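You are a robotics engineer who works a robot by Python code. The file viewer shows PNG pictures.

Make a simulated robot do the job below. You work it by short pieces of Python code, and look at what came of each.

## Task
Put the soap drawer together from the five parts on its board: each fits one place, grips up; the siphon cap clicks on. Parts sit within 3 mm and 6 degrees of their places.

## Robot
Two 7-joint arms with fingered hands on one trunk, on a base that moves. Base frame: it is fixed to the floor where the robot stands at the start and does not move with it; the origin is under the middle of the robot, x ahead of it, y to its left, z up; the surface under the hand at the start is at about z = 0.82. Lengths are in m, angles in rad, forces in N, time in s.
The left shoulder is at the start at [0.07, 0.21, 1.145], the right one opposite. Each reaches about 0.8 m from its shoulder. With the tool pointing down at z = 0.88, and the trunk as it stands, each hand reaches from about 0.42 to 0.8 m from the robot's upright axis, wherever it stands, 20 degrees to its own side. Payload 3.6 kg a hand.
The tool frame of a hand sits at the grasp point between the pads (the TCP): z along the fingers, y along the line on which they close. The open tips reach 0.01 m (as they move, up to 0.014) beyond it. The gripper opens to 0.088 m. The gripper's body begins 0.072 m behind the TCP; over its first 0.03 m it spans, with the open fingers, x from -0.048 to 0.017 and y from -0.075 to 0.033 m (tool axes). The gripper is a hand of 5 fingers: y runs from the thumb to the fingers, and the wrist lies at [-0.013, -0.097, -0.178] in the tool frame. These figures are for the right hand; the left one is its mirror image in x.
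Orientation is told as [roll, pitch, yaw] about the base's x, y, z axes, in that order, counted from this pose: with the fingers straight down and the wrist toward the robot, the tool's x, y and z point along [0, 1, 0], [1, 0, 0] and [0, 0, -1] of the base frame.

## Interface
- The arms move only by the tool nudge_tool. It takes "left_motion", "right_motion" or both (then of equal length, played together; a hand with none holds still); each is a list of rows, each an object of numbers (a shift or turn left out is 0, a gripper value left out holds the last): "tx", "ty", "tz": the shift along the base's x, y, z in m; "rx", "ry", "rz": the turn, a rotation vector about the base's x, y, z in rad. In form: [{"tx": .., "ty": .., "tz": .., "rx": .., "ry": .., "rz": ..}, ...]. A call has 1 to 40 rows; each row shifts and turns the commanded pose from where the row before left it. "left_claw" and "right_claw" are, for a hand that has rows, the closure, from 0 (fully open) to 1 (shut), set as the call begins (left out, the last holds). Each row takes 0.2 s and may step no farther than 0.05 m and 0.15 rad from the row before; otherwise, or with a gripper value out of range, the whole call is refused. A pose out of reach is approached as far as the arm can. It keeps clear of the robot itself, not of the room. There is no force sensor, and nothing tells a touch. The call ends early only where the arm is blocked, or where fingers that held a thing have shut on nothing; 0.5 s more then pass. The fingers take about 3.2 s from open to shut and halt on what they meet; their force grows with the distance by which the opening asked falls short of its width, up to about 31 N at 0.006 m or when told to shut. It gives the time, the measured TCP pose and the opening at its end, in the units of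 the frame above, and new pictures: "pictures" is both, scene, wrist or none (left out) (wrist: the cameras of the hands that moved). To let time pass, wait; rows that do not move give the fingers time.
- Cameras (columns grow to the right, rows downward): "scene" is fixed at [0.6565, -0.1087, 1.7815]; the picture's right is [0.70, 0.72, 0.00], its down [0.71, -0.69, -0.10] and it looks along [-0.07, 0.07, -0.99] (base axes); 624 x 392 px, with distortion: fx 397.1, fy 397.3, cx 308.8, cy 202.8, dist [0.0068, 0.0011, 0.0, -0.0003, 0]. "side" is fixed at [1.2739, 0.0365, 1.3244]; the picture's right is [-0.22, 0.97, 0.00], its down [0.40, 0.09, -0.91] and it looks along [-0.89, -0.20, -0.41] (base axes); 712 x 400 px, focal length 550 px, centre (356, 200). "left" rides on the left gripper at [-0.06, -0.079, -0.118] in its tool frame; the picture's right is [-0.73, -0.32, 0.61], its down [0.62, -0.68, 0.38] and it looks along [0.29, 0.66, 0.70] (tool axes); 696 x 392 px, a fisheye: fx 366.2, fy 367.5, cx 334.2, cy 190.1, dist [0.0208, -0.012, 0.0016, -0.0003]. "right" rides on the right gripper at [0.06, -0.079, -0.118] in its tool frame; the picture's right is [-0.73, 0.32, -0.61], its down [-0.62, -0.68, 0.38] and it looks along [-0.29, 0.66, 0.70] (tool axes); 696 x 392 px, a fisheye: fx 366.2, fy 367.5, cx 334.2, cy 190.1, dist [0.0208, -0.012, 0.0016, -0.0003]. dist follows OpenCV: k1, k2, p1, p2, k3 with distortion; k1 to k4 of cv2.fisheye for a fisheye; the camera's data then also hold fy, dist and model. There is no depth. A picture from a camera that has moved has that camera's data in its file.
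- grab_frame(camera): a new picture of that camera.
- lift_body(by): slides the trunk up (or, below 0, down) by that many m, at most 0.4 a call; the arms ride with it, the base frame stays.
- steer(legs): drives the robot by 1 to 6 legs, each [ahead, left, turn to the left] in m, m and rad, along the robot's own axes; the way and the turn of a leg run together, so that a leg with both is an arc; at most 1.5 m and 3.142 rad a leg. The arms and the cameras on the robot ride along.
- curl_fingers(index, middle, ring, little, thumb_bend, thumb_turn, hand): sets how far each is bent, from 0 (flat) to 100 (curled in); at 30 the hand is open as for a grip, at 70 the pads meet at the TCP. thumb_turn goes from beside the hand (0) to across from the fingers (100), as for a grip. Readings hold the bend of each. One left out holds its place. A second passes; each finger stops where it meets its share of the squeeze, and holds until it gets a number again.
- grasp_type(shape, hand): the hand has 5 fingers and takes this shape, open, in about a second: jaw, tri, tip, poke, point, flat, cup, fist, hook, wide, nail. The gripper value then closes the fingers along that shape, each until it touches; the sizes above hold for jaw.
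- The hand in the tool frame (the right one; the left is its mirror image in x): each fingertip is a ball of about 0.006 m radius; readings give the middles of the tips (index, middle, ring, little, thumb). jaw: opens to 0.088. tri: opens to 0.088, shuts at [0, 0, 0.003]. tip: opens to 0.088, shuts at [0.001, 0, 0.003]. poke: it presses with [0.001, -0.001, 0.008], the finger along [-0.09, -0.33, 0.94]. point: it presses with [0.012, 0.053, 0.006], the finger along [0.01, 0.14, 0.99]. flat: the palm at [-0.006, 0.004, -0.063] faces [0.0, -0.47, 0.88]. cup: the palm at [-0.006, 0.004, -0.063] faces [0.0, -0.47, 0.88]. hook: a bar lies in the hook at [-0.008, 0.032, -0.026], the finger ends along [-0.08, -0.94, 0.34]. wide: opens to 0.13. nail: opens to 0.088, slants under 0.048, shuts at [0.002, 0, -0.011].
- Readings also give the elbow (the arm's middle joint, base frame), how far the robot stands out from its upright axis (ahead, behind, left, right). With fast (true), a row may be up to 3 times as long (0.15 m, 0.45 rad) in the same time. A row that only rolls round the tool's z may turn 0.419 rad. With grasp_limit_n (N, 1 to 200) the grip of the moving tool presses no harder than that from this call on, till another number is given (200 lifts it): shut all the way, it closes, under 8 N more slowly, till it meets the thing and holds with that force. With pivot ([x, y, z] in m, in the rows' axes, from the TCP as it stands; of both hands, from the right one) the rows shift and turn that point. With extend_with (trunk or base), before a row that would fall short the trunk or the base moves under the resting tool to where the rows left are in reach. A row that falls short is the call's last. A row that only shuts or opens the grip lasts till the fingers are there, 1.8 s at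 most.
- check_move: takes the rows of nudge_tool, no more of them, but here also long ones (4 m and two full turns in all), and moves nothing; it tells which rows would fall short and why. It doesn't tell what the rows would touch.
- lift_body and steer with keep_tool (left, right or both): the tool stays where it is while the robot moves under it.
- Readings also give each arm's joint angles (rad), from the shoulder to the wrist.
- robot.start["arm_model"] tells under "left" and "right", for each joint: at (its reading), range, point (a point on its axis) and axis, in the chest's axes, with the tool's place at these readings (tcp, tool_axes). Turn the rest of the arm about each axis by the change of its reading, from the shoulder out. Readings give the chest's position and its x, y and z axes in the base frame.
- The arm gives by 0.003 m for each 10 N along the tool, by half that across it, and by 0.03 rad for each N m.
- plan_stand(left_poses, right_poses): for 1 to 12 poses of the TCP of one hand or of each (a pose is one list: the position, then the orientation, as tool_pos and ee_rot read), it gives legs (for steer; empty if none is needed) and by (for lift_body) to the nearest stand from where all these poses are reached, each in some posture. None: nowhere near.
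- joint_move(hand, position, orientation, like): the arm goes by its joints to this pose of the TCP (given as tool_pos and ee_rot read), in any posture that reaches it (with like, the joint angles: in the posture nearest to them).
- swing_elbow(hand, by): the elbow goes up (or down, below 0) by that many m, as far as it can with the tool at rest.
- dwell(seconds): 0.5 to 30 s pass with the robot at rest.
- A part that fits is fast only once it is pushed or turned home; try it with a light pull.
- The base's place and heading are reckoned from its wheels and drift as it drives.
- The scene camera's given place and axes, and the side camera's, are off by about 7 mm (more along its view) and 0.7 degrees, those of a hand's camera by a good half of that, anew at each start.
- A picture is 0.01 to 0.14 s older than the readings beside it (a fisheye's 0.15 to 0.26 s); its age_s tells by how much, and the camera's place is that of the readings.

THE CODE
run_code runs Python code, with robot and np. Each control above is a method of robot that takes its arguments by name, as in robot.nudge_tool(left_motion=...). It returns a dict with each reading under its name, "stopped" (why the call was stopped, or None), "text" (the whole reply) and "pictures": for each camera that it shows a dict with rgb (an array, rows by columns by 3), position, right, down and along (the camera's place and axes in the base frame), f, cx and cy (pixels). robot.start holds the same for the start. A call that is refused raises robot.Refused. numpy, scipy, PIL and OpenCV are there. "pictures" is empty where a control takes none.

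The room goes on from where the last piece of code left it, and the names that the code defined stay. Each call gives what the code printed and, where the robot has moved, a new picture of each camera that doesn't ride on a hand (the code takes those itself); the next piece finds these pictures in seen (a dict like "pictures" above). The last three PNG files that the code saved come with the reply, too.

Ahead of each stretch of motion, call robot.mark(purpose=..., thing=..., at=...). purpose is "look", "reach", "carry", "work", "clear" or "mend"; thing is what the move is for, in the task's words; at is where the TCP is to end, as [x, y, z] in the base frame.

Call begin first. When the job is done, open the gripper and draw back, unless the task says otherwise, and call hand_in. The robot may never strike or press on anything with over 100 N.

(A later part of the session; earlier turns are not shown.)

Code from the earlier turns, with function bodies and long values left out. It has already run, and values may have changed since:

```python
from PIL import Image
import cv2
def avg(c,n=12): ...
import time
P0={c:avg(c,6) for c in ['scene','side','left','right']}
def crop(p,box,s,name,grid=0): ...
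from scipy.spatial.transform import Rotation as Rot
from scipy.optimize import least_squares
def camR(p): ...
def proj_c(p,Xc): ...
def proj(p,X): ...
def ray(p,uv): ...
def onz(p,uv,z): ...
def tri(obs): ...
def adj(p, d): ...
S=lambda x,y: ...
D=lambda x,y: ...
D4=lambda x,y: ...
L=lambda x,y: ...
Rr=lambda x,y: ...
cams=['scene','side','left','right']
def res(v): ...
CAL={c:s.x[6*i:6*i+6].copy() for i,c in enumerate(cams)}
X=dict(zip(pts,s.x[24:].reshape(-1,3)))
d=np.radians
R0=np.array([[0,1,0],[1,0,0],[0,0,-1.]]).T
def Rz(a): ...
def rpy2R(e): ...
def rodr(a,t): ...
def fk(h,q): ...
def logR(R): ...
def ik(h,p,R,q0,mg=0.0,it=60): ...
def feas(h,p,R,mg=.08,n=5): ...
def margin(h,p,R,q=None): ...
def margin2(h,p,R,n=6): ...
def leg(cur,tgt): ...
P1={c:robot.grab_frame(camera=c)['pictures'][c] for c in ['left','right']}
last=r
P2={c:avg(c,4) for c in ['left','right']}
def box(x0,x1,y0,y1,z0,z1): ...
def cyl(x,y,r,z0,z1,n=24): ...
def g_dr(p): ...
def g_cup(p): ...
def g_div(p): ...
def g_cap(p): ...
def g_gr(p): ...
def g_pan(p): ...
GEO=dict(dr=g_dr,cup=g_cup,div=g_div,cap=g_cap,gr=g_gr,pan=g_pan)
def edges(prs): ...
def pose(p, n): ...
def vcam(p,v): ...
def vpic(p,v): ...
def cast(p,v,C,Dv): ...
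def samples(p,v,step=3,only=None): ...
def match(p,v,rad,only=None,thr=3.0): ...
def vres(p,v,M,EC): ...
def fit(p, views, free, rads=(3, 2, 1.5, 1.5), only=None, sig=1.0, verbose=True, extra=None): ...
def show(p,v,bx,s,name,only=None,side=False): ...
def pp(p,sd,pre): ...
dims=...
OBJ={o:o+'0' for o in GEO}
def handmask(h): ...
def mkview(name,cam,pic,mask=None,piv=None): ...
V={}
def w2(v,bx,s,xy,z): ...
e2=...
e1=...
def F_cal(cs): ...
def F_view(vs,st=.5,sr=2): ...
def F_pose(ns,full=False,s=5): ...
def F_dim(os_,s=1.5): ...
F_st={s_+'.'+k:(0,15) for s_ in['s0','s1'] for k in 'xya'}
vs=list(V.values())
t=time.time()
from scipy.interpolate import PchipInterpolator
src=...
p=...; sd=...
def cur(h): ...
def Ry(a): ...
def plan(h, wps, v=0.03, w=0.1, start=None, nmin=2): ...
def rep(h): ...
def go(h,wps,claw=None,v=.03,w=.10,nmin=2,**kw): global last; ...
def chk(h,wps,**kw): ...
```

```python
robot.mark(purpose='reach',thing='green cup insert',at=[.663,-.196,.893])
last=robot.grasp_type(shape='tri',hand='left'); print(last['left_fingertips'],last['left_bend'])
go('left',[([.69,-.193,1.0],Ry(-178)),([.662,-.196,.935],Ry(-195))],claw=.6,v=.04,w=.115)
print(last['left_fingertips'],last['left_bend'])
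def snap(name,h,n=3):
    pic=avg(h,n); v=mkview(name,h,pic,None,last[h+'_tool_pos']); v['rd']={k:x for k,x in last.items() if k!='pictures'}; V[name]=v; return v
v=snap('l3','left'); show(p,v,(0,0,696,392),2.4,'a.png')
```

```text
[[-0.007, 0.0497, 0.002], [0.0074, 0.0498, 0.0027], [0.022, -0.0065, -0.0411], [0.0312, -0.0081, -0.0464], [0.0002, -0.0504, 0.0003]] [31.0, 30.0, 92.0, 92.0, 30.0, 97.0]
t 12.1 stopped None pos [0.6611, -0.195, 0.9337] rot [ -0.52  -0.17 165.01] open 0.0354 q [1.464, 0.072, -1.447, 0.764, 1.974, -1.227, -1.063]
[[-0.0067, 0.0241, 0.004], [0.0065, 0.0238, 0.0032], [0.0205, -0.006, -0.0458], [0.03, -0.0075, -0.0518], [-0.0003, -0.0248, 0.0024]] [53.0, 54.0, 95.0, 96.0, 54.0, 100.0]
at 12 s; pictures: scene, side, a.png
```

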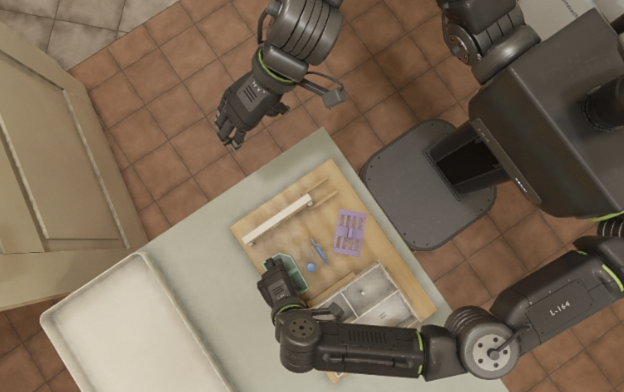

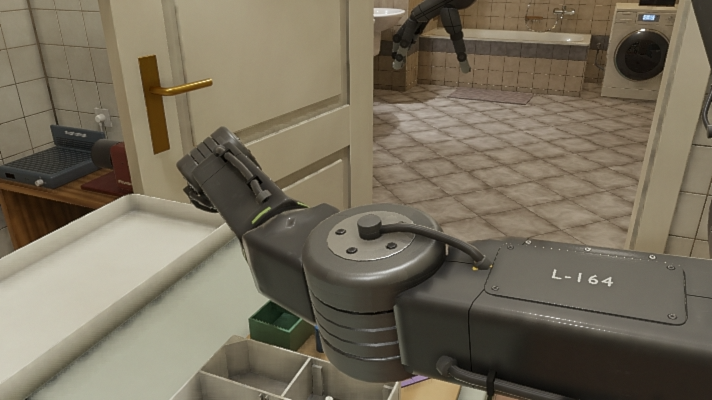

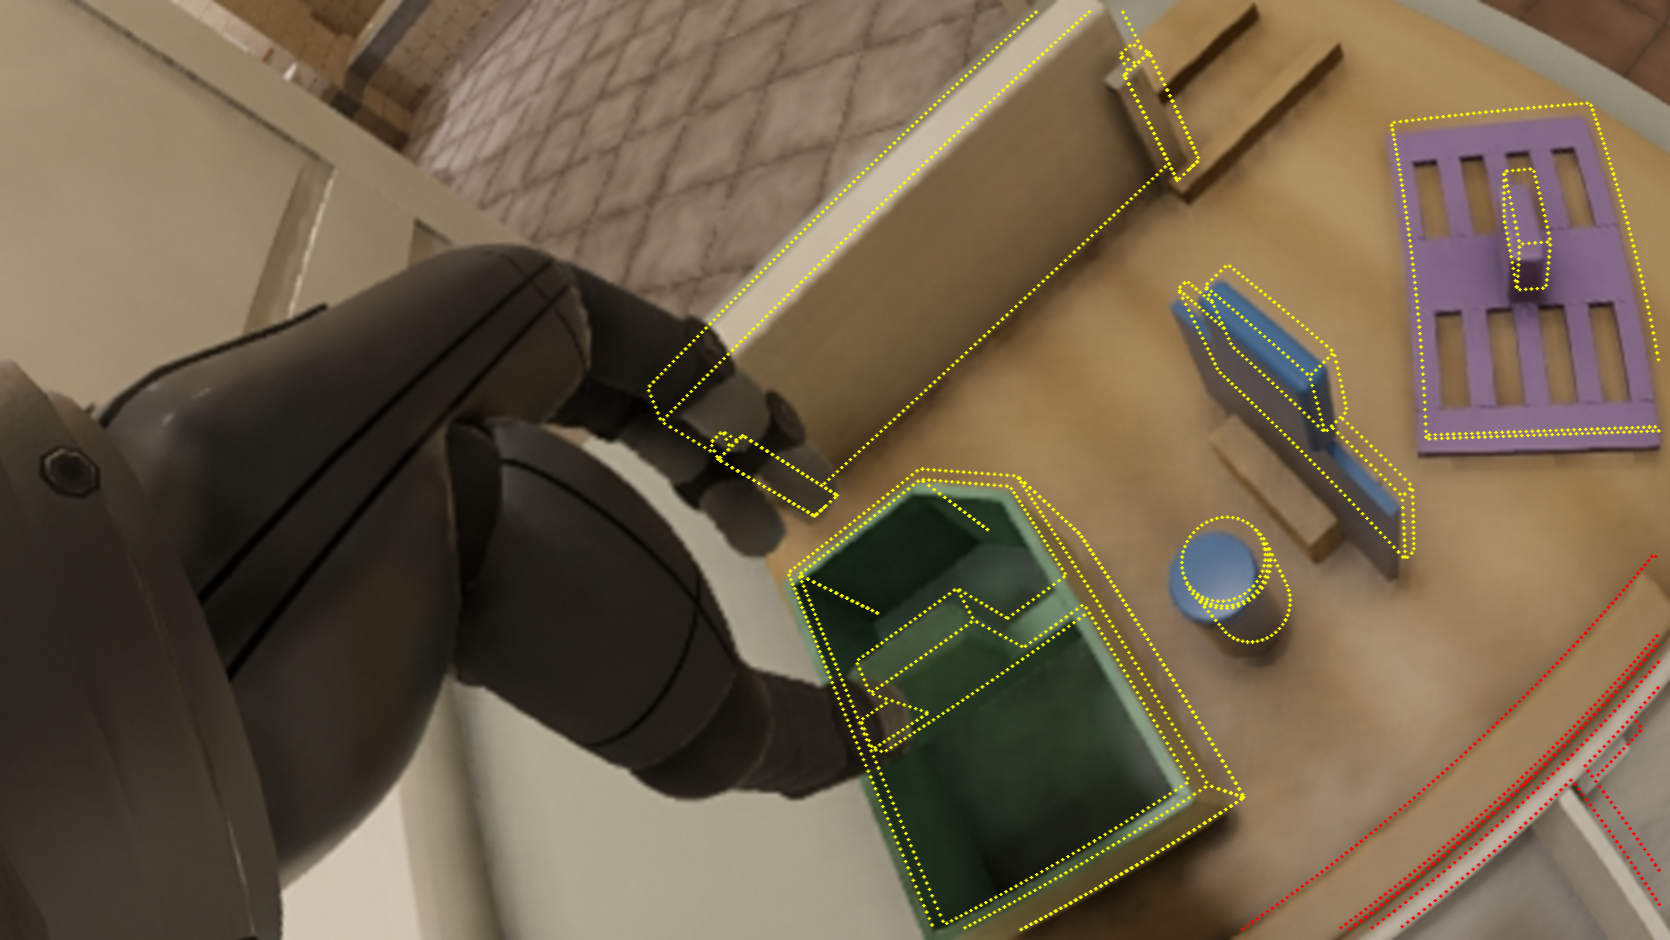

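```python
def toolT(v):
    h=v['cam']; rd=v['rd']; return rpy2R(rd[h+'_ee_rot']),np.array(rd[h+'_tool_pos'])
def calpic(p,v):
    return adj(v['pic'],np.array([p.get('cal.%s.%d'%(v['cam'],i),0) for i in range(6)])/1000)
def tipsuv(p,v):
    R,t=toolT(v); T=np.array(v['rd'][v['cam']+'_fingertips'])@R.T+t; q=calpic(p,v)
    return proj(q,T),q['f']*.006/np.linalg.norm(T-q['position'],axis=1)
def automask(v):
    m=np.zeros((392,696),np.uint8); uv,rr=tipsuv(p,v); h=v['cam']
    poly=np.array([(-40,140),(80,120),(215,95),(250,110),(310,135),(325,170),(290,210),(320,280),(330,340),(270,345),(190,300),(130,392),(-40,392)])
    kn=np.array([(280,160),(265,180),(290,305)])
    if h=='right': poly[:,0]=668-poly[:,0]; kn[:,0]=668-kn[:,0]
    cv2.fillPoly(m,[poly],1)
    for i,k in zip([0,1,4],kn): cv2.line(m,tuple(map(int,k)),tuple(map(int,uv[i])),1,int(2*rr[i]+20))
    v['mask']=m>0
def showtips(p,v,bx,s):
    im=np.array(Image.fromarray((255*(v['pic']['rgb']/255.)**.65).astype(np.uint8)).crop(bx).resize((int((bx[2]-bx[0])*s),int((bx[3]-bx[1])*s)),Image.LANCZOS))
    for pr,col in [({},(0,255,255)),(p,(255,0,0))]:
        uv,rr=tipsuv(pr,v)
        for u,r_ in zip(uv,rr): cv2.circle(im,(int((u[0]+.5-bx[0])*s),int((u[1]+.5-bx[1])*s)),int(r_*s),col,1,cv2.LINE_AA)
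    return im
automask(v)
for n in ['left0','right0']: V[n]['rd']=robot.start
p,sd=fit(p,[v],F_view([v],5,10),rads=(12,8,5,3))
vs=list(V.values())
p,sd=fit(p,vs,{**F_cal(cams),**F_view(vs,.7,3),**F_pose(OBJ.values()),**F_st,**F_dim(GEO),'zb':(835,5),'div0:z':(p['div0:z'],5)},rads=(3,2,1.5,1.5))
pp(p,sd,['zb','cal.l','v.l','dr0','cup','div','cap','gr0','pan0'])
show(p,v,(0,0,696,392),2.4,'a.png')
Image.fromarray(np.hstack([showtips(p,V[n],(260,130,420,392),4) for n in ['l3','left0']])).save('b.png')
for n in ['l3','left0']:
    R,t=toolT(V[n]); print(R.T@(V[n]['pic']['position']-t), R.T@camR(V[n]['pic']))
```

```text
l3:1769/0.44
scene0:813/0.19 side0:1096/0.24 left0:1406/0.23 right0:1329/0.27 left1:1560/0.25 right1:1103/0.23 left2:1225/0.22 right2:899/0.21 l3:1638/0.24
zb=836.82(1.65)
cal.left.0=0.26(1.06) cal.left.1=0.62(0.89) cal.left.2=-0.57(1.13) cal.left.3=-4.36(2.12) cal.left.4=1.96(1.85) cal.left.5=-5.21(2.25)
v.left0.0=0.03(0.62) v.left0.1=0.03(0.64) v.left0.2=-0.50(0.52) v.left0.3=1.50(1.86) v.left0.4=-0.60(1.73) v.left0.5=1.23(2.20) v.left1.0=0.31(0.63) v.left1.1=0.10(0.64) v.left1.2=0.39(0.49) v.left1.3=0.12(1.82) v.left1.4=-1.71(1.81) v.left1.5=1.43(2.35) v.left2.0=0.15(0.63) v.left2.1=0.21(0.63) v.left2.2=-0.58(0.45) v.left2.3=1.70(1.94) v.left2.4=1.33(1.91) v.left2.5=0.25(1.89) v.l3.0=0.06(0.66) v.l3.1=0.44(0.66) v.l3.2=0.70(0.49) v.l3.3=1.98(1.77) v.l3.4=-2.98(1.79) v.l3.5=0.24(1.89)
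dr0:x=748.43(0.76) dr0:y=-241.10(0.76) dr0:yaw=-11.02(0.18)
cup.L=103.23(0.23) cup.W=65.09(0.16) cup.H=42.48(0.18) cup.t=2.71(0.05) cup.ch=19.58(0.14) cup.tt=7.88(0.19) cup.tw=26.94(0.39) cup.th=65.96(0.32) cup.bh=41.34(0.29) cup0:x=660.96(0.71) cup0:y=-196.31(0.71) cup0:yaw=-15.11(0.19)
div.L=72.46(0.38) div.t=3.05(0.14) div.H=39.63(0.70) div.tw=30.38(0.31) div.tt=6.56(0.20) div.th=64.56(0.70) div0:x=679.06(0.67) div0:y=-104.09(0.68) div0:yaw=-10.97(0.22) div0:z=841.60(1.73)
cap.r=9.51(0.10) cap.r2=8.95(0.09) cap.H=38.10(0.27) cap0:x=688.97(0.67) cap0:y=-142.41(0.69) cap0:yaw=0.00(0.00)
gr0:x=698.52(0.73) gr0:y=-22.57(0.72) gr0:yaw=-55.15(0.21)
pan0:x=566.80(0.73) pan0:y=-121.00(0.78) pan0:yaw=79.08(0.18)
[-0.0594 -0.0799 -0.1187] [[-0.7255  0.6233  0.2918]
 [-0.321  -0.6815  0.6576]
 [ 0.6088  0.3834  0.6945]]
[-0.0602 -0.0791 -0.1175] [[-0.725   0.6241  0.2913]
 [-0.3211 -0.6805  0.6587]
 [ 0.6093  0.384   0.6937]]
at 12 s; pictures: a.png, b.png
```

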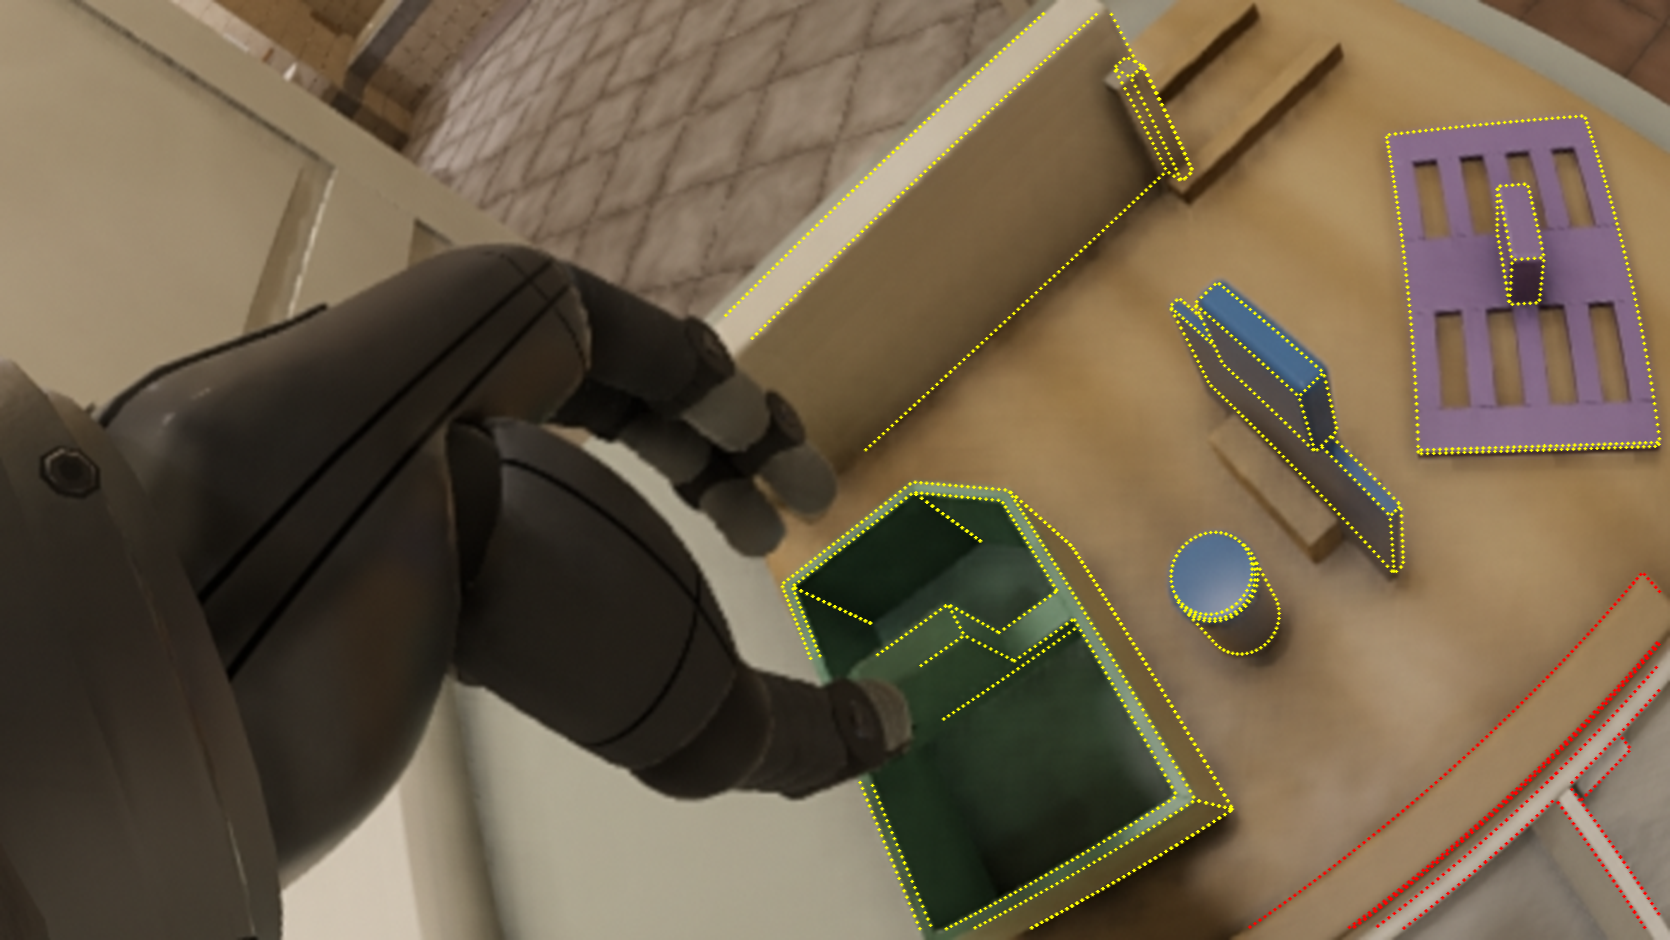

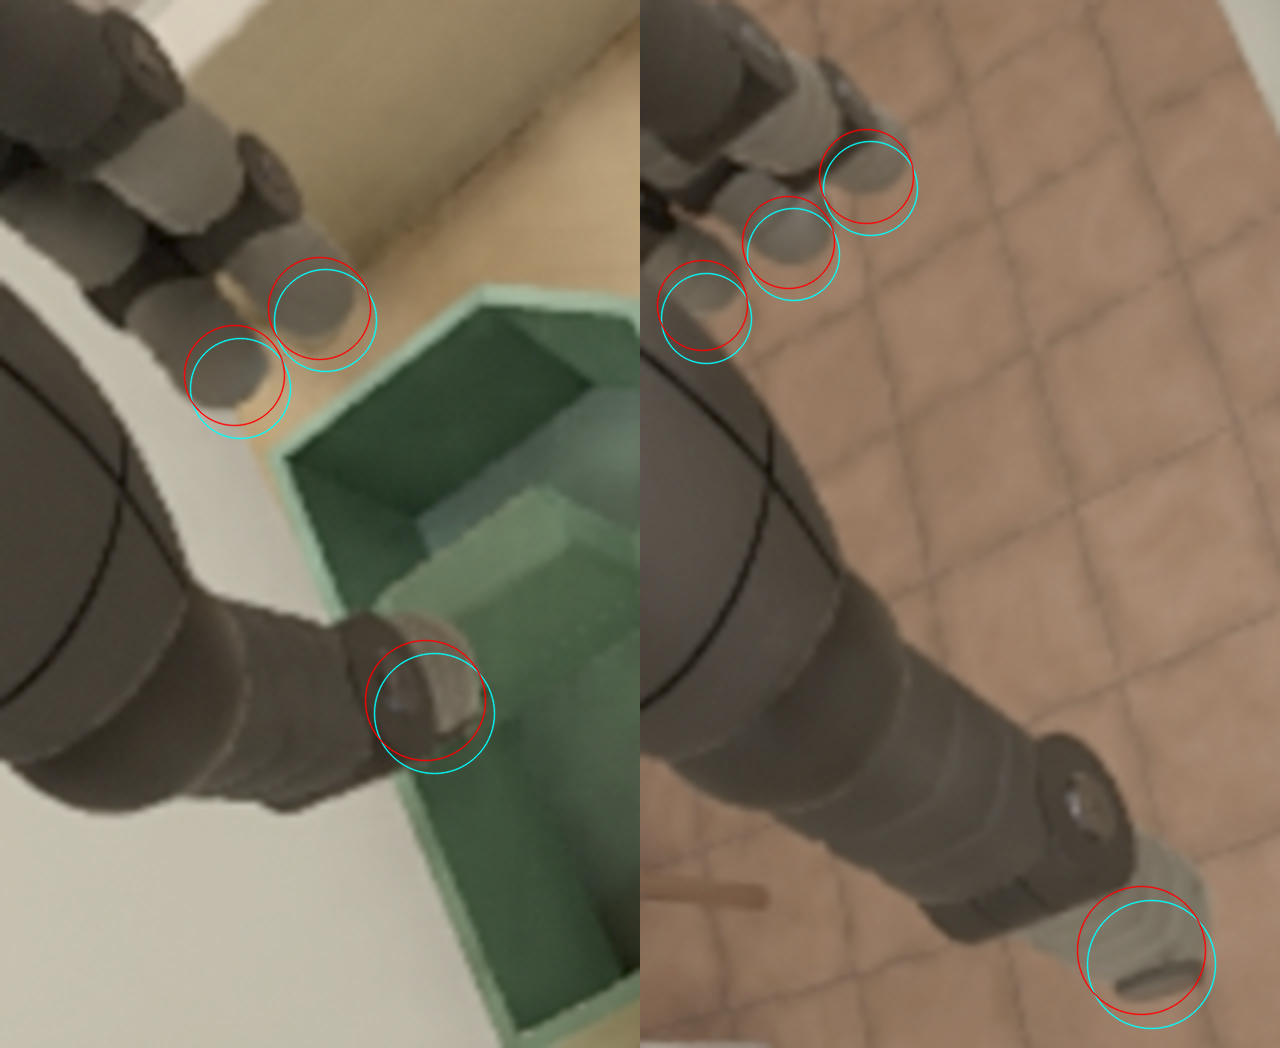

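```python
go('left',[([.6612,-.1962,.893],Ry(-195.1))],v=.015)
v=snap('l4','left'); automask(v)
last=robot.nudge_tool(left_motion=[{}],left_claw=1.0,grasp_limit_n=20); rep('left'); print(last['left_fingertips'])
v5=snap('l5','left'); automask(v5)
show(p,v,(150,80,696,392),2.4,'a.png');show(p,v5,(150,80,696,392),2.4,'b.png')
```

```text
t 14.0 stopped None pos [0.6621, -0.1956, 0.894] rot [  0.11   0.   165.07] open 0.0354 q [1.417, 0.068, -1.506, 0.749, 1.997, -1.155, -1.117]
t 16.3 stopped None pos [0.6621, -0.1954, 0.894] rot [  0.    -0.06 164.95] open 0.0017 q [1.417, 0.068, -1.504, 0.747, 1.997, -1.157, -1.117]
[[-0.0081, 0.0039, 0.0044], [0.0095, 0.0067, 0.0031], [0.0208, -0.0064, -0.0515], [0.0297, -0.0057, -0.0558], [0.0016, -0.0119, 0.0022]]
at 16 s; pictures: scene, side, a.png, b.png
```

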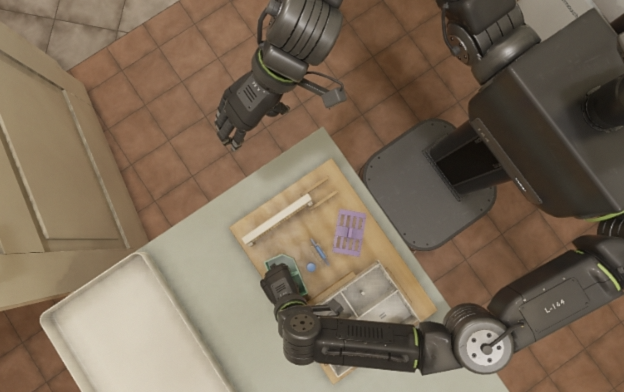

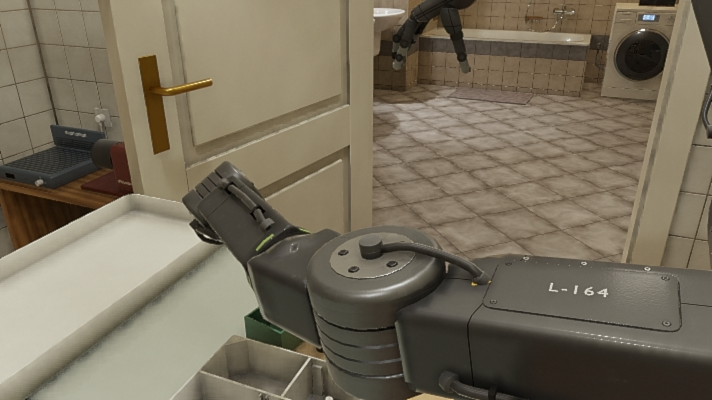

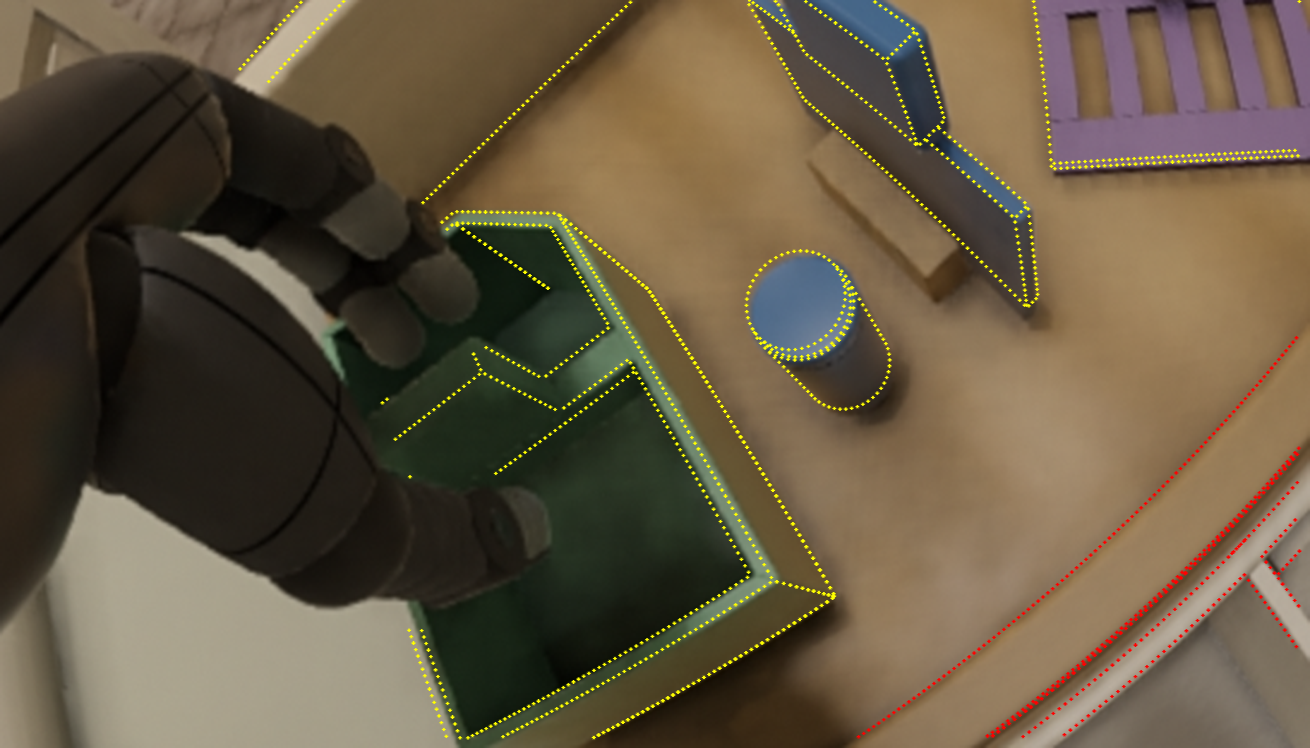

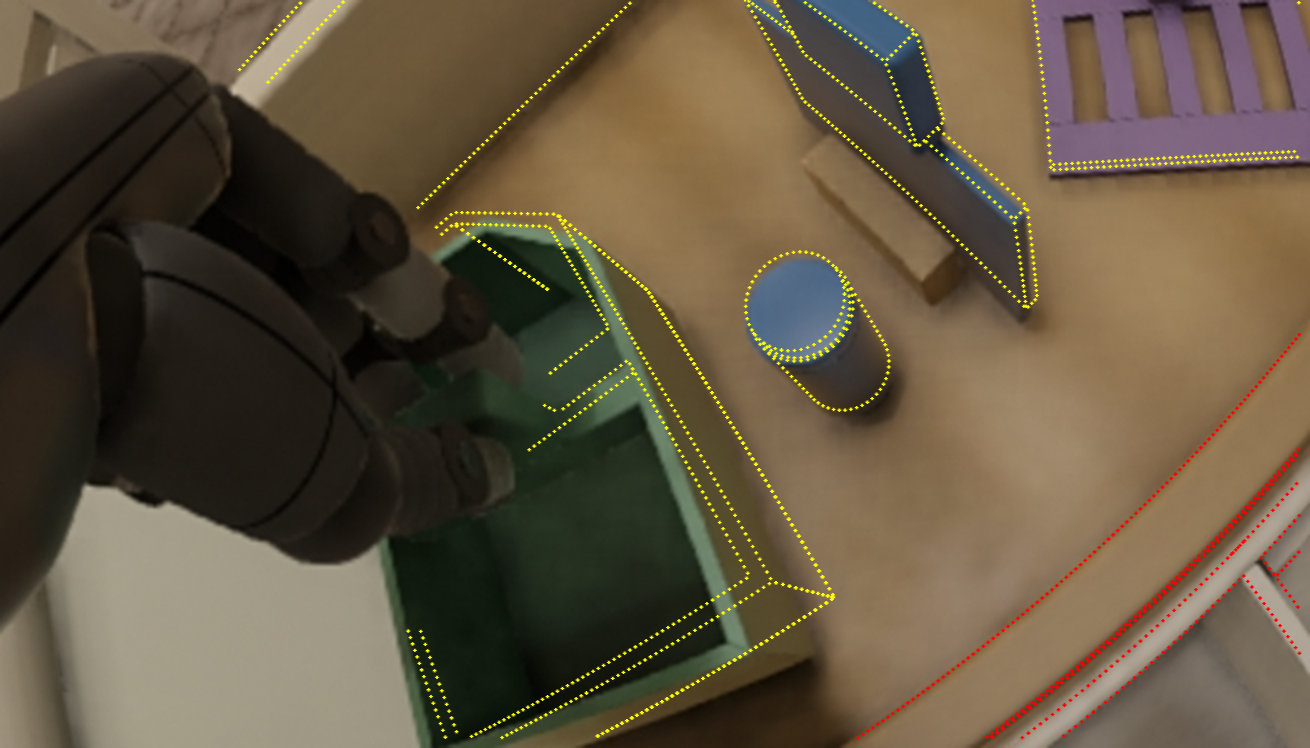

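```python
def setpose(n,R,t):
    # R = tilt * Rz(yaw)
    z=R[:,2]; ax=np.cross([0,0,1.],z); s=np.linalg.norm(ax); rv=ax/(s+1e-12)*np.arctan2(s,z[2]); Z=cv2.Rodrigues(rv)[0].T@R
    p[n+':x'],p[n+':y'],p[n+':z']=map(float,t); p[n+':rx'],p[n+':ry']=np.degrees(rv[:2]); p[n+':yaw']=np.degrees(np.arctan2(Z[1,0],Z[0,0]))
R,t=pose(p,'cup0'); setpose('cup5',Rz(d(-9))@R,t+[4,0,0]); v5['objs']['cup']='cup5'
p,sd=fit(p,[V['l4'],v5],{**F_view([V['l4'],v5],1,4),**F_pose(['cup5'],True)},rads=(10,8,5,3,2,1.5))
pp(p,sd,['v.l4','v.l5','cup0','cup5'])
show(p,v5,(150,80,696,392),2.4,'b.png')
v=snap('r5','right'); v['objs']['cup']='cup5'; show(p,v,(0,0,200,340),3,'a.png',side=True)
```

```text
l4:1505/0.28 l5:1478/0.29
v.l4.0=-0.32(0.04) v.l4.1=-0.52(0.04) v.l4.2=1.44(0.08) v.l4.3=0.71(0.75) v.l4.4=-3.67(0.69) v.l4.5=1.19(0.40)
v.l5.0=0.29(0.07) v.l5.1=0.04(0.06) v.l5.2=2.45(0.13) v.l5.3=-1.12(0.97) v.l5.4=-5.05(0.99) v.l5.5=0.84(0.55)
cup0:x=660.96(0.00) cup0:y=-196.31(0.00) cup0:yaw=-15.11(0.00)
cup5:x=664.71(0.12) cup5:y=-198.77(0.11) cup5:z=837.51(0.21) cup5:rx=-0.24(0.13) cup5:ry=-0.38(0.13) cup5:yaw=-22.78(0.08)
at 16 s; pictures: b.png, a.png
```

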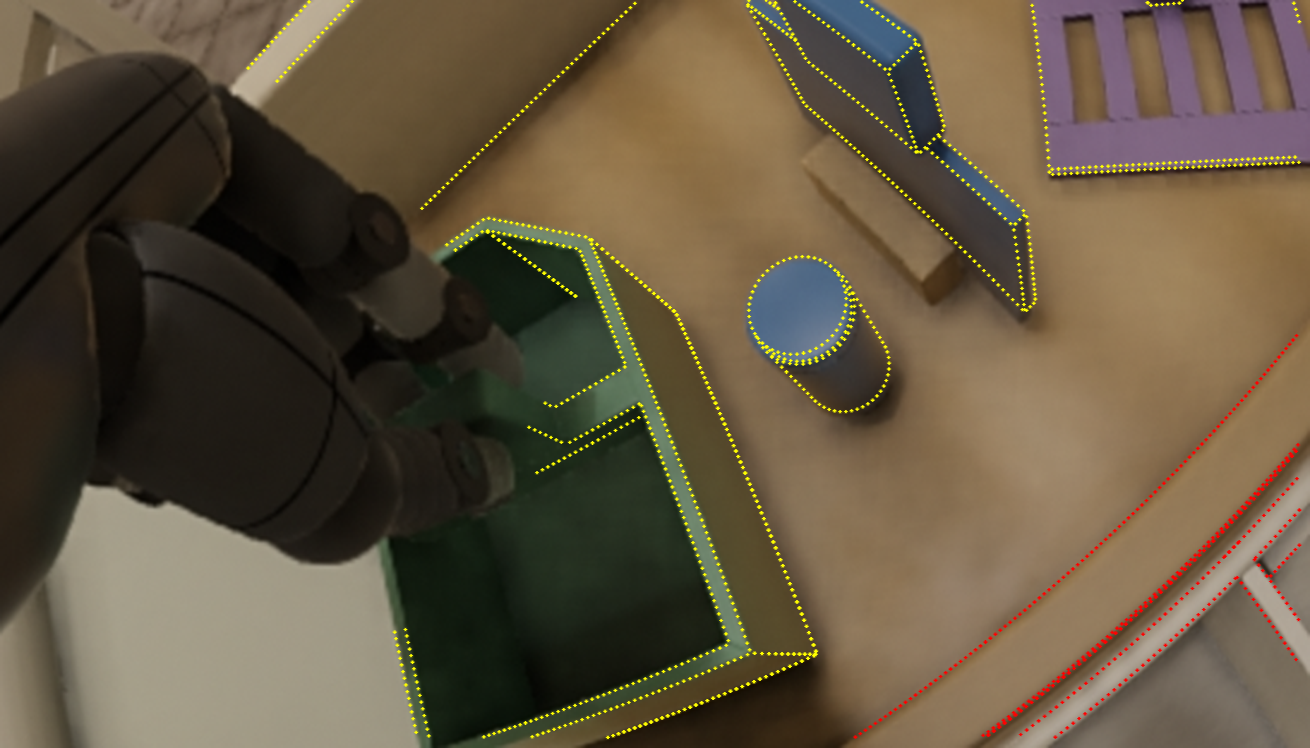

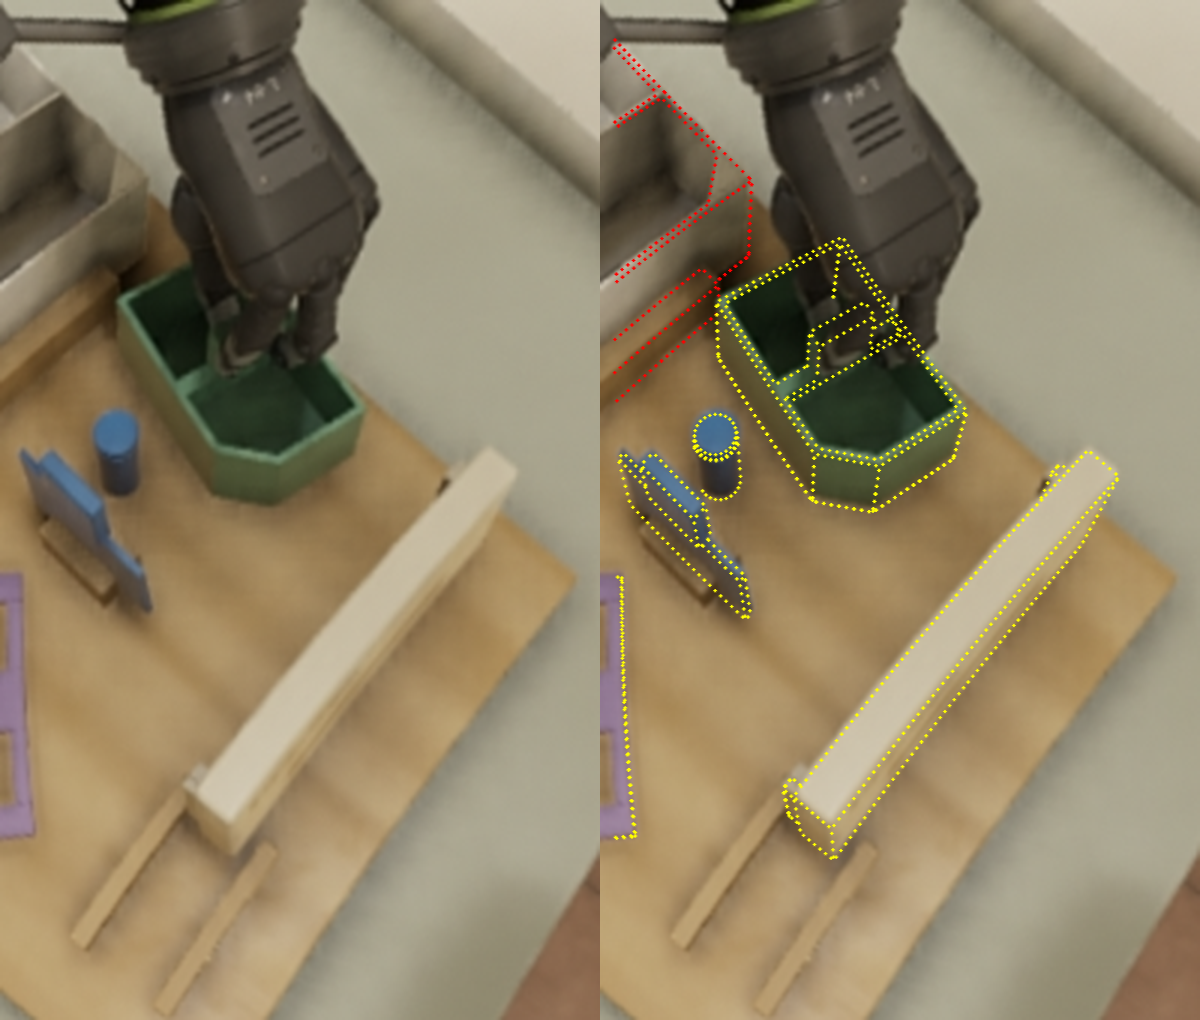

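```python
del V['r5']
def gfit(rads=(2,1.5),full=(),names=None,dimS=1.0):
    global p,sd
    vs=[V[n] for n in names] if names else list(V.values()); pn={n for v in vs for n in v['objs'].values()}
    fl=[n for n in pn if n+':rx' in p]
    p,sd=fit(p,vs,{**F_cal(cams),**F_view(vs,.6,2.5),**F_pose(pn),**F_pose(fl,True),**F_st,**F_dim(GEO,dimS),'zb':(835,3),'div0:z':(p['div0:z'],5)},rads=rads)
gfit(); pp(p,sd,['zb','cal.l','dr','cup'])
# mount of the camera in the tool frame (mean over the readings)
def mount(h):
    ts=[];Rs=[]
    for v in V.values():
        if v['cam']==h and 'rd' in v:
            R,t=toolT(v); ts.append(R.T@(v['pic']['position']-t)); Rs.append(R.T@camR(v['pic']))
    return Rot.from_matrix(Rs).mean().as_matrix(),np.mean(ts,0)
def toolfit(v):
    # tool pose as seen by the fitted view
    q={k:x for k,x in p.items() if not k.startswith('cal.')}; Rc,C=vcam(q,v); Rm,tm=mount(v['cam']); R=Rc@Rm.T
    return R,C/1000-R@tm
def place(o,dz,dr='dr0'):
    R,t=pose(p,dr); T,m,c,L,W=[p['dr.'+k] for k in ['t','m','c','L','W']]
    loc,yaw=dict(cup=([(T/2+m)/2,(T/2+c)/2],90),div=([(m+W-T/2)/2,p['dr.sv']],0),cap=([p['dr.tu'],p['dr.tv']],0),gr=([(T/2+m)/2,(c+L-T/2)/2],-90),pan=([W/2,L+1.0],0))[o]
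    return R@Rz(d(yaw)),t+R@np.r_[loc,dz]
def toolfor(v,o,Rt,tt):
    Ro,to=pose(p,v['objs'][o]); Rh,th=toolfit(v); dR=Rt@Ro.T
    return tt/1000+dR@(th-to/1000),dR@Rh
tp,tR=toolfor(v5,'cup',*place('cup',p['dr.H']+9)); print(tp,Rot.from_matrix(tR@R0.T).as_euler('xyz',True),toolfit(v5)[1])
robot.mark(purpose='carry',thing='green cup insert',at=[float(tp[0]),float(tp[1]),.896])
c0,_=cur('left')
go('left',[(c0+[0,0,.05],None),(c0+[.02,0,.078],Ry(-183)),(tp+[-.015,0,.013],Rz(d(-8))@tR),(tp,tR)],v=.025,w=.10)
print(last['left_fingertips'])
v6=snap('l6','left'); automask(v6); setpose('cup6',*place('cup',p['dr.H']+9)); v6['objs']['cup']='cup6'
show(p,v6,(0,0,696,392),2.4,'a.png')
```

```text
scene0:788/0.17 side0:1075/0.26 left0:1391/0.24 right0:1312/0.27 left1:1508/0.26 right1:1097/0.25 left2:1180/0.24 right2:901/0.22 l3:1635/0.24 l4:1533/0.22 l5:1506/0.22
zb=835.35(1.37)
cal.left.0=-0.27(0.92) cal.left.1=0.07(0.73) cal.left.2=-0.54(0.99) cal.left.3=-6.84(1.87) cal.left.4=4.53(1.50) cal.left.5=-4.73(2.04)
dr.W=149.81(0.30) dr.L=219.40(0.33) dr.H=53.91(0.17) dr.t=3.35(0.05) dr.m=71.77(0.14) dr.c=109.64(0.20) dr.f=6.60(0.54) dr.ft=2.94(0.35) dr.ch=19.81(0.27) dr.sv=91.41(1.00) dr.sg=5.71(1.00) dr.rw=1.69(1.00) dr.rd=0.17(0.84) dr.rh=54.15(0.99) dr.fl=2.20(1.00) dr.tu=36.94(0.27) dr.tv=149.66(0.28) dr.tr=3.53(0.13) dr.th=35.29(0.43) dr0:x=748.25(0.62) dr0:y=-241.15(0.59) dr0:yaw=-11.01(0.16) dr.w0=-13.95(0.06) dr.w1=-1.14(0.04) dr.w2=30.73(0.38) dr.w3=158.68(0.35) dr.w4=20.44(0.23) dr.s0=26.38(0.51) dr.s1=122.12(0.96) dr.s2=218.66(1.00) dr.s3=234.00(0.37) dr.s4=4.98(0.72) dr.ld=4.39(0.11) dr.l0=0.14(1.00) dr.l1=14.27(0.22) dr.lh=46.19(0.33)
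cup.L=103.47(0.17) cup.W=65.28(0.12) cup.H=42.80(0.15) cup.t=2.73(0.03) cup.ch=19.55(0.10) cup.tt=7.53(0.14) cup.tw=27.47(0.33) cup.th=66.17(0.30) cup.bh=41.71(0.20) cup0:x=660.78(0.57) cup0:y=-196.31(0.57) cup0:yaw=-15.15(0.17) cup5:x=664.45(0.58) cup5:y=-198.70(0.58) cup5:z=835.83(1.38) cup5:rx=-0.21(0.14) cup5:ry=-0.46(0.13) cup5:yaw=-22.82(0.18)
[ 0.7921 -0.1951  0.9573] [ -0.1176  -0.2536 -93.1808] [ 0.663  -0.1954  0.8949]
t 20.9 stopped None pos [0.7935, -0.1973, 0.9567] rot [  0.23  -0.11 -93.62] open 0.0014 q [1.82, 0.48, -1.913, 1.737, 1.084, -1.215, 1.52]
[[-0.0067, 0.0043, 0.0046], [0.0095, 0.0056, 0.0028], [0.021, -0.0038, -0.055], [0.0309, -0.0049, -0.0585], [0.0016, -0.0119, 0.0022]]
at 21 s; pictures: scene, side, a.png
```

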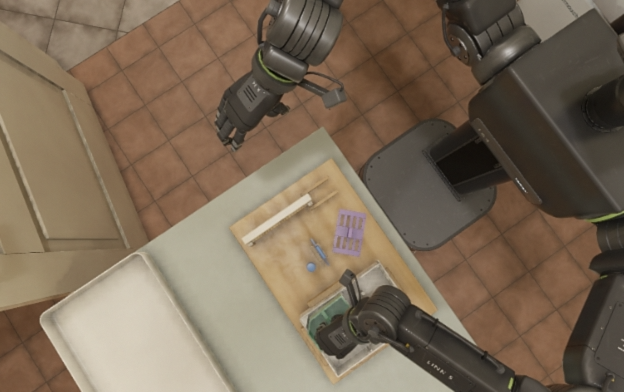

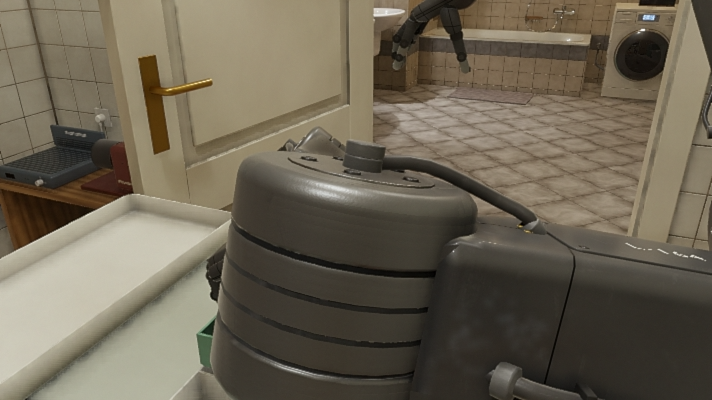

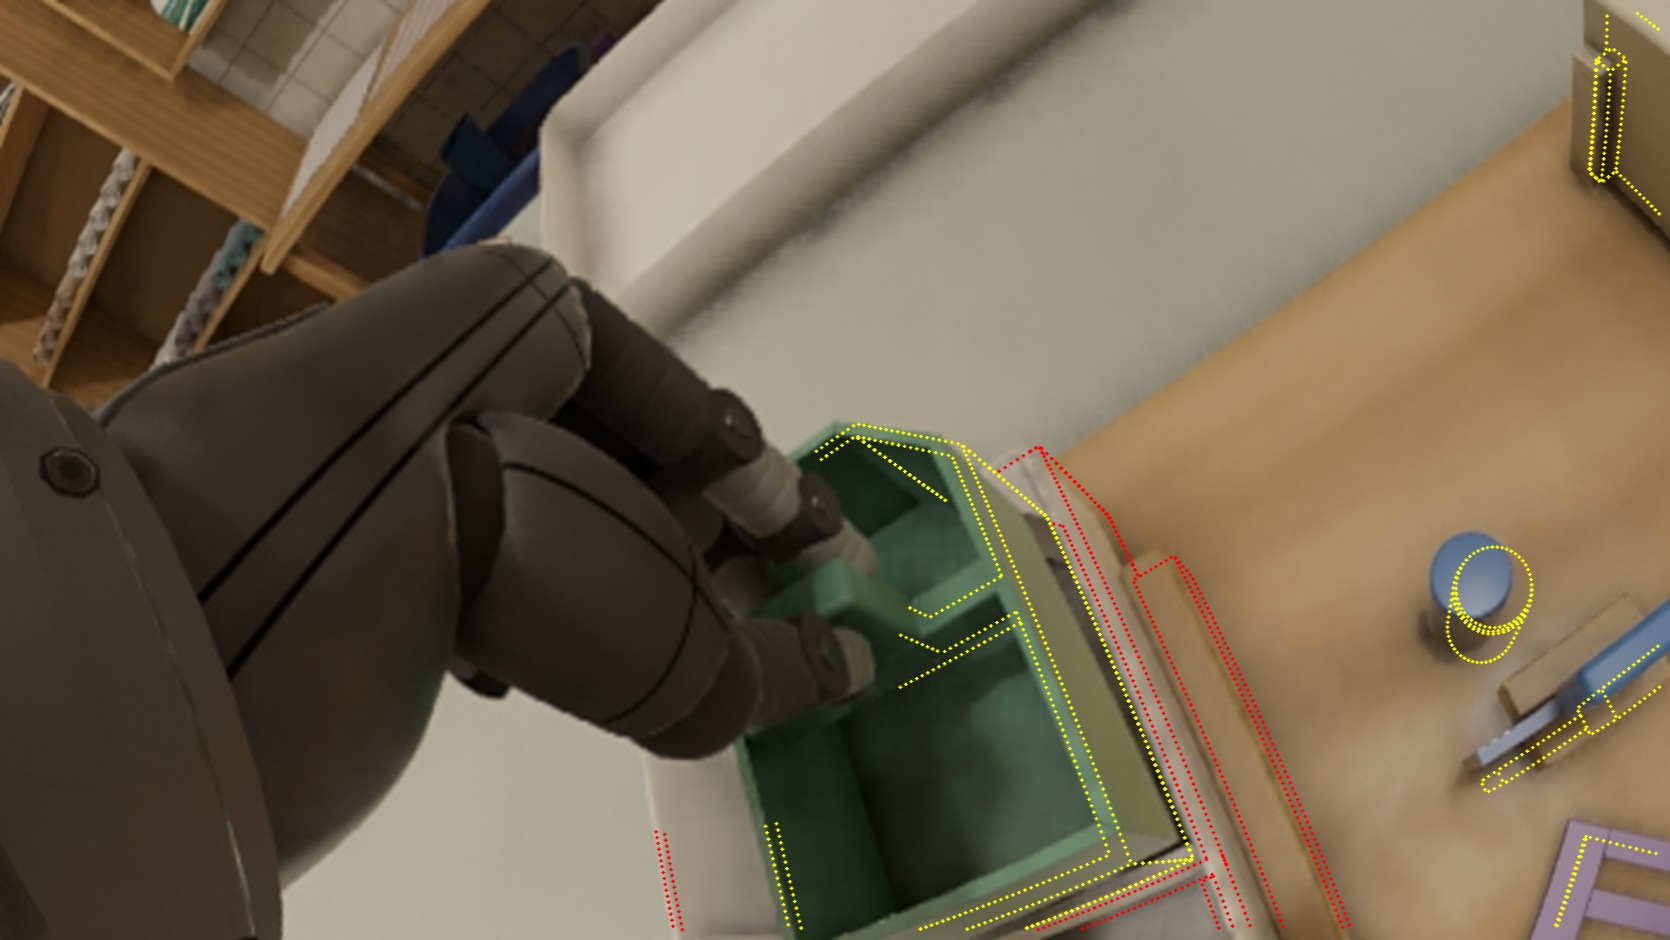

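```python
src=src.replace("proj_c(v['pic'],","proj_c(intr(p,v),").replace("R,t=vcam(p,v); q=dict(v['pic'])","R,t=vcam(p,v); q=intr(p,v)")+r'''
def intr(p,v):
    q=dict(v['pic']); k='cal.%s.'%v['cam']; s=1+p.get(k+'f',0)/1000
    q['fy']=q.get('fy',q['f'])*s*(1+p.get(k+'a',0)/1000); q['f']=q['f']*s; q['cx']=q['cx']+p.get(k+'cx',0); q['cy']=q['cy']+p.get(k+'cy',0)
    if q.get('model')=='fisheye': q['dist']=q['dist']+np.array([p.get(k+'k',0)/1000,0,0,0])
    return q
'''
exec(src)
def ptfit(v,free,pairs,s=1,bx=(0,0)):
    # pairs: (pose name, local point, pixel in the enlarged picture)
    names=list(free)
    def f(x):
        q=dict(p); q.update(zip(names,x)); c=vpic(q,v); r=[(x[i]-free[k][0])/free[k][1] for i,k in enumerate(names)]
        for n,X_,uv in pairs:
            R,t=pose(q,n); r+=list(proj(c,(R@np.array(X_,float)+t)/1000)-(np.array(uv)/s-.5+bx[:2]))
        return r
    o=least_squares(f,[p.get(k,free[k][0]) for k in names],diff_step=None); p.update(zip(names,o.x)); print(np.round(o.fun[len(names):],1))
ptfit(v6,F_view([v6],3,10),[('cap0',[0,0,38],(1471,575)),('dr0',[0,0,54],(1023,452)),('dr0',[-14,31,20.4],(1161,549)),('div0',[36,0,40],(1481,757)),('gr0',[51,-32.6,2.4],(1570,819))],2.4)
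R,t=pose(p,'cup5'); R5,C5=vcam(p,v5); R6,C6=vcam(p,v6); setpose('cup6',R6@R5.T@R,C6+R6@R5.T@(t-C5))
p,sd=fit(p,[v6],{**F_view([v6],3,10),**F_pose(['cup6'],True)},rads=(8,5,3,2,1.5))
pp(p,sd,['v.l6','cup6']); print(place('cup',63))
show(p,v6,(250,0,696,392),3,'a.png')
def F_int(cs): return {'cal.%s.%s'%(c,k):(0,s_) for c in cs for k,s_ in dict(f=8,a=2,cx=2,cy=2,k=5).items()}
def gfit(rads=(2,1.5),names=None,dimS=1.0,st=1.2,sr=5):
    global p,sd
    vs=[V[n] for n in names] if names else list(V.values()); pn={n for v in vs for n in v['objs'].values()}
    fl=[n for n in pn if n+':rx' in p]
    p,sd=fit(p,vs,{**F_cal(cams),**F_int(cams),**F_view(vs,st,sr),**F_pose(pn),**F_pose(fl,True),**F_st,**F_dim(GEO,dimS),'zb':(835,3),'div0:z':(p['div0:z'],5)},rads=rads)
gfit((2,2,1.5,1.5)); pp(p,sd,['zb','cal.l','cal.r','cal.s']+['v.%s.'%n for n in V if n[0]=='l']+['dr','cup'])
show(p,v6,(250,0,696,392),3,'b.png')
```

```text
[-0.2  0.3  0.6 -2.2 -0.7  1.5  0.1  0.8  0.3 -0.5]
l6:944/0.50
v.l6.0=-1.88(0.17) v.l6.1=5.22(0.16) v.l6.2=0.79(0.21) v.l6.3=-3.21(1.89) v.l6.4=2.62(1.36) v.l6.5=-8.82(0.60)
cup6:x=791.55(0.15) cup6:y=-190.87(0.15) cup6:z=900.71(0.30) cup6:rx=2.27(0.18) cup6:ry=1.85(0.21) cup6:yaw=77.77(0.14)
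(array([[ 0.1911, -0.9816,  0.    ],
       [ 0.9816,  0.1911,  0.    ],
       [ 0.    ,  0.    ,  1.    ]]), array([ 794.934 , -193.5316,  898.3516]))
scene0:780/0.17 side0:1076/0.25 left0:1381/0.22 right0:1307/0.27 left1:1532/0.25 right1:1088/0.25 left2:1184/0.26 right2:898/0.23 l3:1622/0.20 l4:1511/0.21 l5:1493/0.19 l6:935/0.39
zb=835.91(1.41)
cal.left.0=0.58(1.05) cal.left.1=1.36(0.85) cal.left.2=-0.79(1.11) cal.left.3=-2.18(2.83) cal.left.4=4.99(2.80) cal.left.5=-4.74(2.59) cal.left.f=-7.03(1.41) cal.left.a=-0.71(0.73) cal.left.cx=1.26(1.01) cal.left.cy=-1.62(0.82) cal.left.k=2.39(0.77)
cal.right.0=2.20(1.48) cal.right.1=-0.43(1.23) cal.right.2=3.60(1.61) cal.right.3=-3.09(3.46) cal.right.4=1.93(3.46) cal.right.5=3.88(2.98) cal.right.f=-1.73(3.46) cal.right.a=-0.73(1.35) cal.right.cx=-0.53(1.35) cal.right.cy=-1.83(1.27) cal.right.k=-1.30(1.61)
cal.scene.0=0.93(3.55) cal.scene.1=-0.88(3.45) cal.scene.2=-0.61(3.83) cal.scene.3=-1.80(4.51) cal.scene.4=2.96(4.54) cal.scene.5=1.80(3.35) cal.side.0=1.26(2.60) cal.side.1=-2.30(1.89) cal.side.2=-0.25(3.09) cal.side.3=-3.16(3.64) cal.side.4=0.09(3.93) cal.side.5=6.68(1.93) cal.scene.f=-1.45(4.65) cal.scene.a=0.12(1.60) cal.scene.cx=-0.75(1.58) cal.scene.cy=0.08(1.56) cal.scene.k=0.00(5.00) cal.side.f=0.21(4.43) cal.side.a=0.58(1.71) cal.side.cx=-0.47(1.58) cal.side.cy=-0.51(1.76) cal.side.k=0.00(5.00)
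v.left0.0=0.56(1.01) v.left0.1=0.29(1.03) v.left0.2=-0.81(0.73) v.left0.3=3.35(2.34) v.left0.4=-0.07(2.17) v.left0.5=2.73(3.19)
v.left1.0=0.68(1.02) v.left1.1=-0.18(1.06) v.left1.2=-0.33(0.67) v.left1.3=0.62(2.32) v.left1.4=-1.84(2.27) v.left1.5=3.21(3.65)
v.left2.0=0.46(0.87) v.left2.1=-1.23(0.87) v.left2.2=-1.63(0.60) v.left2.3=-2.71(2.37) v.left2.4=0.53(2.38) v.left2.5=2.02(2.11)
v.l3.0=-0.19(0.66) v.l3.1=0.61(0.65) v.l3.2=-0.00(0.50) v.l3.3=3.65(1.97) v.l3.4=-3.49(1.98) v.l3.5=0.29(2.07)
v.l4.0=-0.31(0.65) v.l4.1=-0.45(0.65) v.l4.2=0.63(0.52) v.l4.3=3.35(1.95) v.l4.4=-3.02(1.94) v.l4.5=1.02(2.08)
v.l5.0=0.24(0.66) v.l5.1=0.19(0.65) v.l5.2=1.47(0.52) v.l5.3=2.00(2.02) v.l5.4=-4.05(1.99) v.l5.5=0.39(2.09)
v.l6.0=-0.90(0.82) v.l6.1=2.98(0.82) v.l6.2=0.61(0.52) v.l6.3=-2.09(2.52) v.l6.4=1.02(2.21) v.l6.5=-7.18(2.13)
dr.W=149.93(0.33) dr.L=219.66(0.38) dr.H=53.93(0.18) dr.t=3.45(0.05) dr.m=71.90(0.17) dr.c=109.77(0.22) dr.f=6.50(0.53) dr.ft=3.04(0.34) dr.ch=19.71(0.27) dr.sv=91.41(1.00) dr.sg=5.71(1.00) dr.rw=1.69(1.00) dr.rd=0.13(0.84) dr.rh=54.14(0.99) dr.fl=2.18(1.00) dr.tu=37.04(0.28) dr.tv=149.84(0.31) dr.tr=3.52(0.13) dr.th=35.31(0.43) dr0:x=749.91(0.76) dr0:y=-241.65(0.71) dr0:yaw=-10.93(0.20) dr.w0=-13.99(0.06) dr.w1=-1.11(0.04) dr.w2=30.92(0.30) dr.w3=158.82(0.36) dr.w4=20.49(0.23) dr.s0=26.48(0.52) dr.s1=122.19(0.96) dr.s2=218.66(1.00) dr.s3=234.38(0.43) dr.s4=4.97(0.73) dr.ld=4.21(0.10) dr.l0=0.14(1.00) dr.l1=14.00(0.24) dr.lh=46.17(0.33)
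cup.L=103.55(0.20) cup.W=65.26(0.13) cup.H=42.84(0.15) cup.t=2.74(0.03) cup.ch=19.52(0.10) cup.tt=7.47(0.12) cup.tw=27.53(0.31) cup.th=66.15(0.31) cup.bh=41.62(0.20) cup0:x=662.44(0.70) cup0:y=-196.85(0.69) cup0:yaw=-15.09(0.20) cup5:x=666.18(0.71) cup5:y=-199.20(0.69) cup5:z=836.25(1.42) cup5:rx=-0.19(0.14) cup5:ry=-0.55(0.13) cup5:yaw=-22.74(0.21) cup6:x=792.82(0.70) cup6:y=-191.15(0.75) cup6:z=900.82(1.42) cup6:rx=2.41(0.19) cup6:ry=1.64(0.21) cup6:yaw=77.91(0.24)
at 21 s; pictures: a.png, b.png
```

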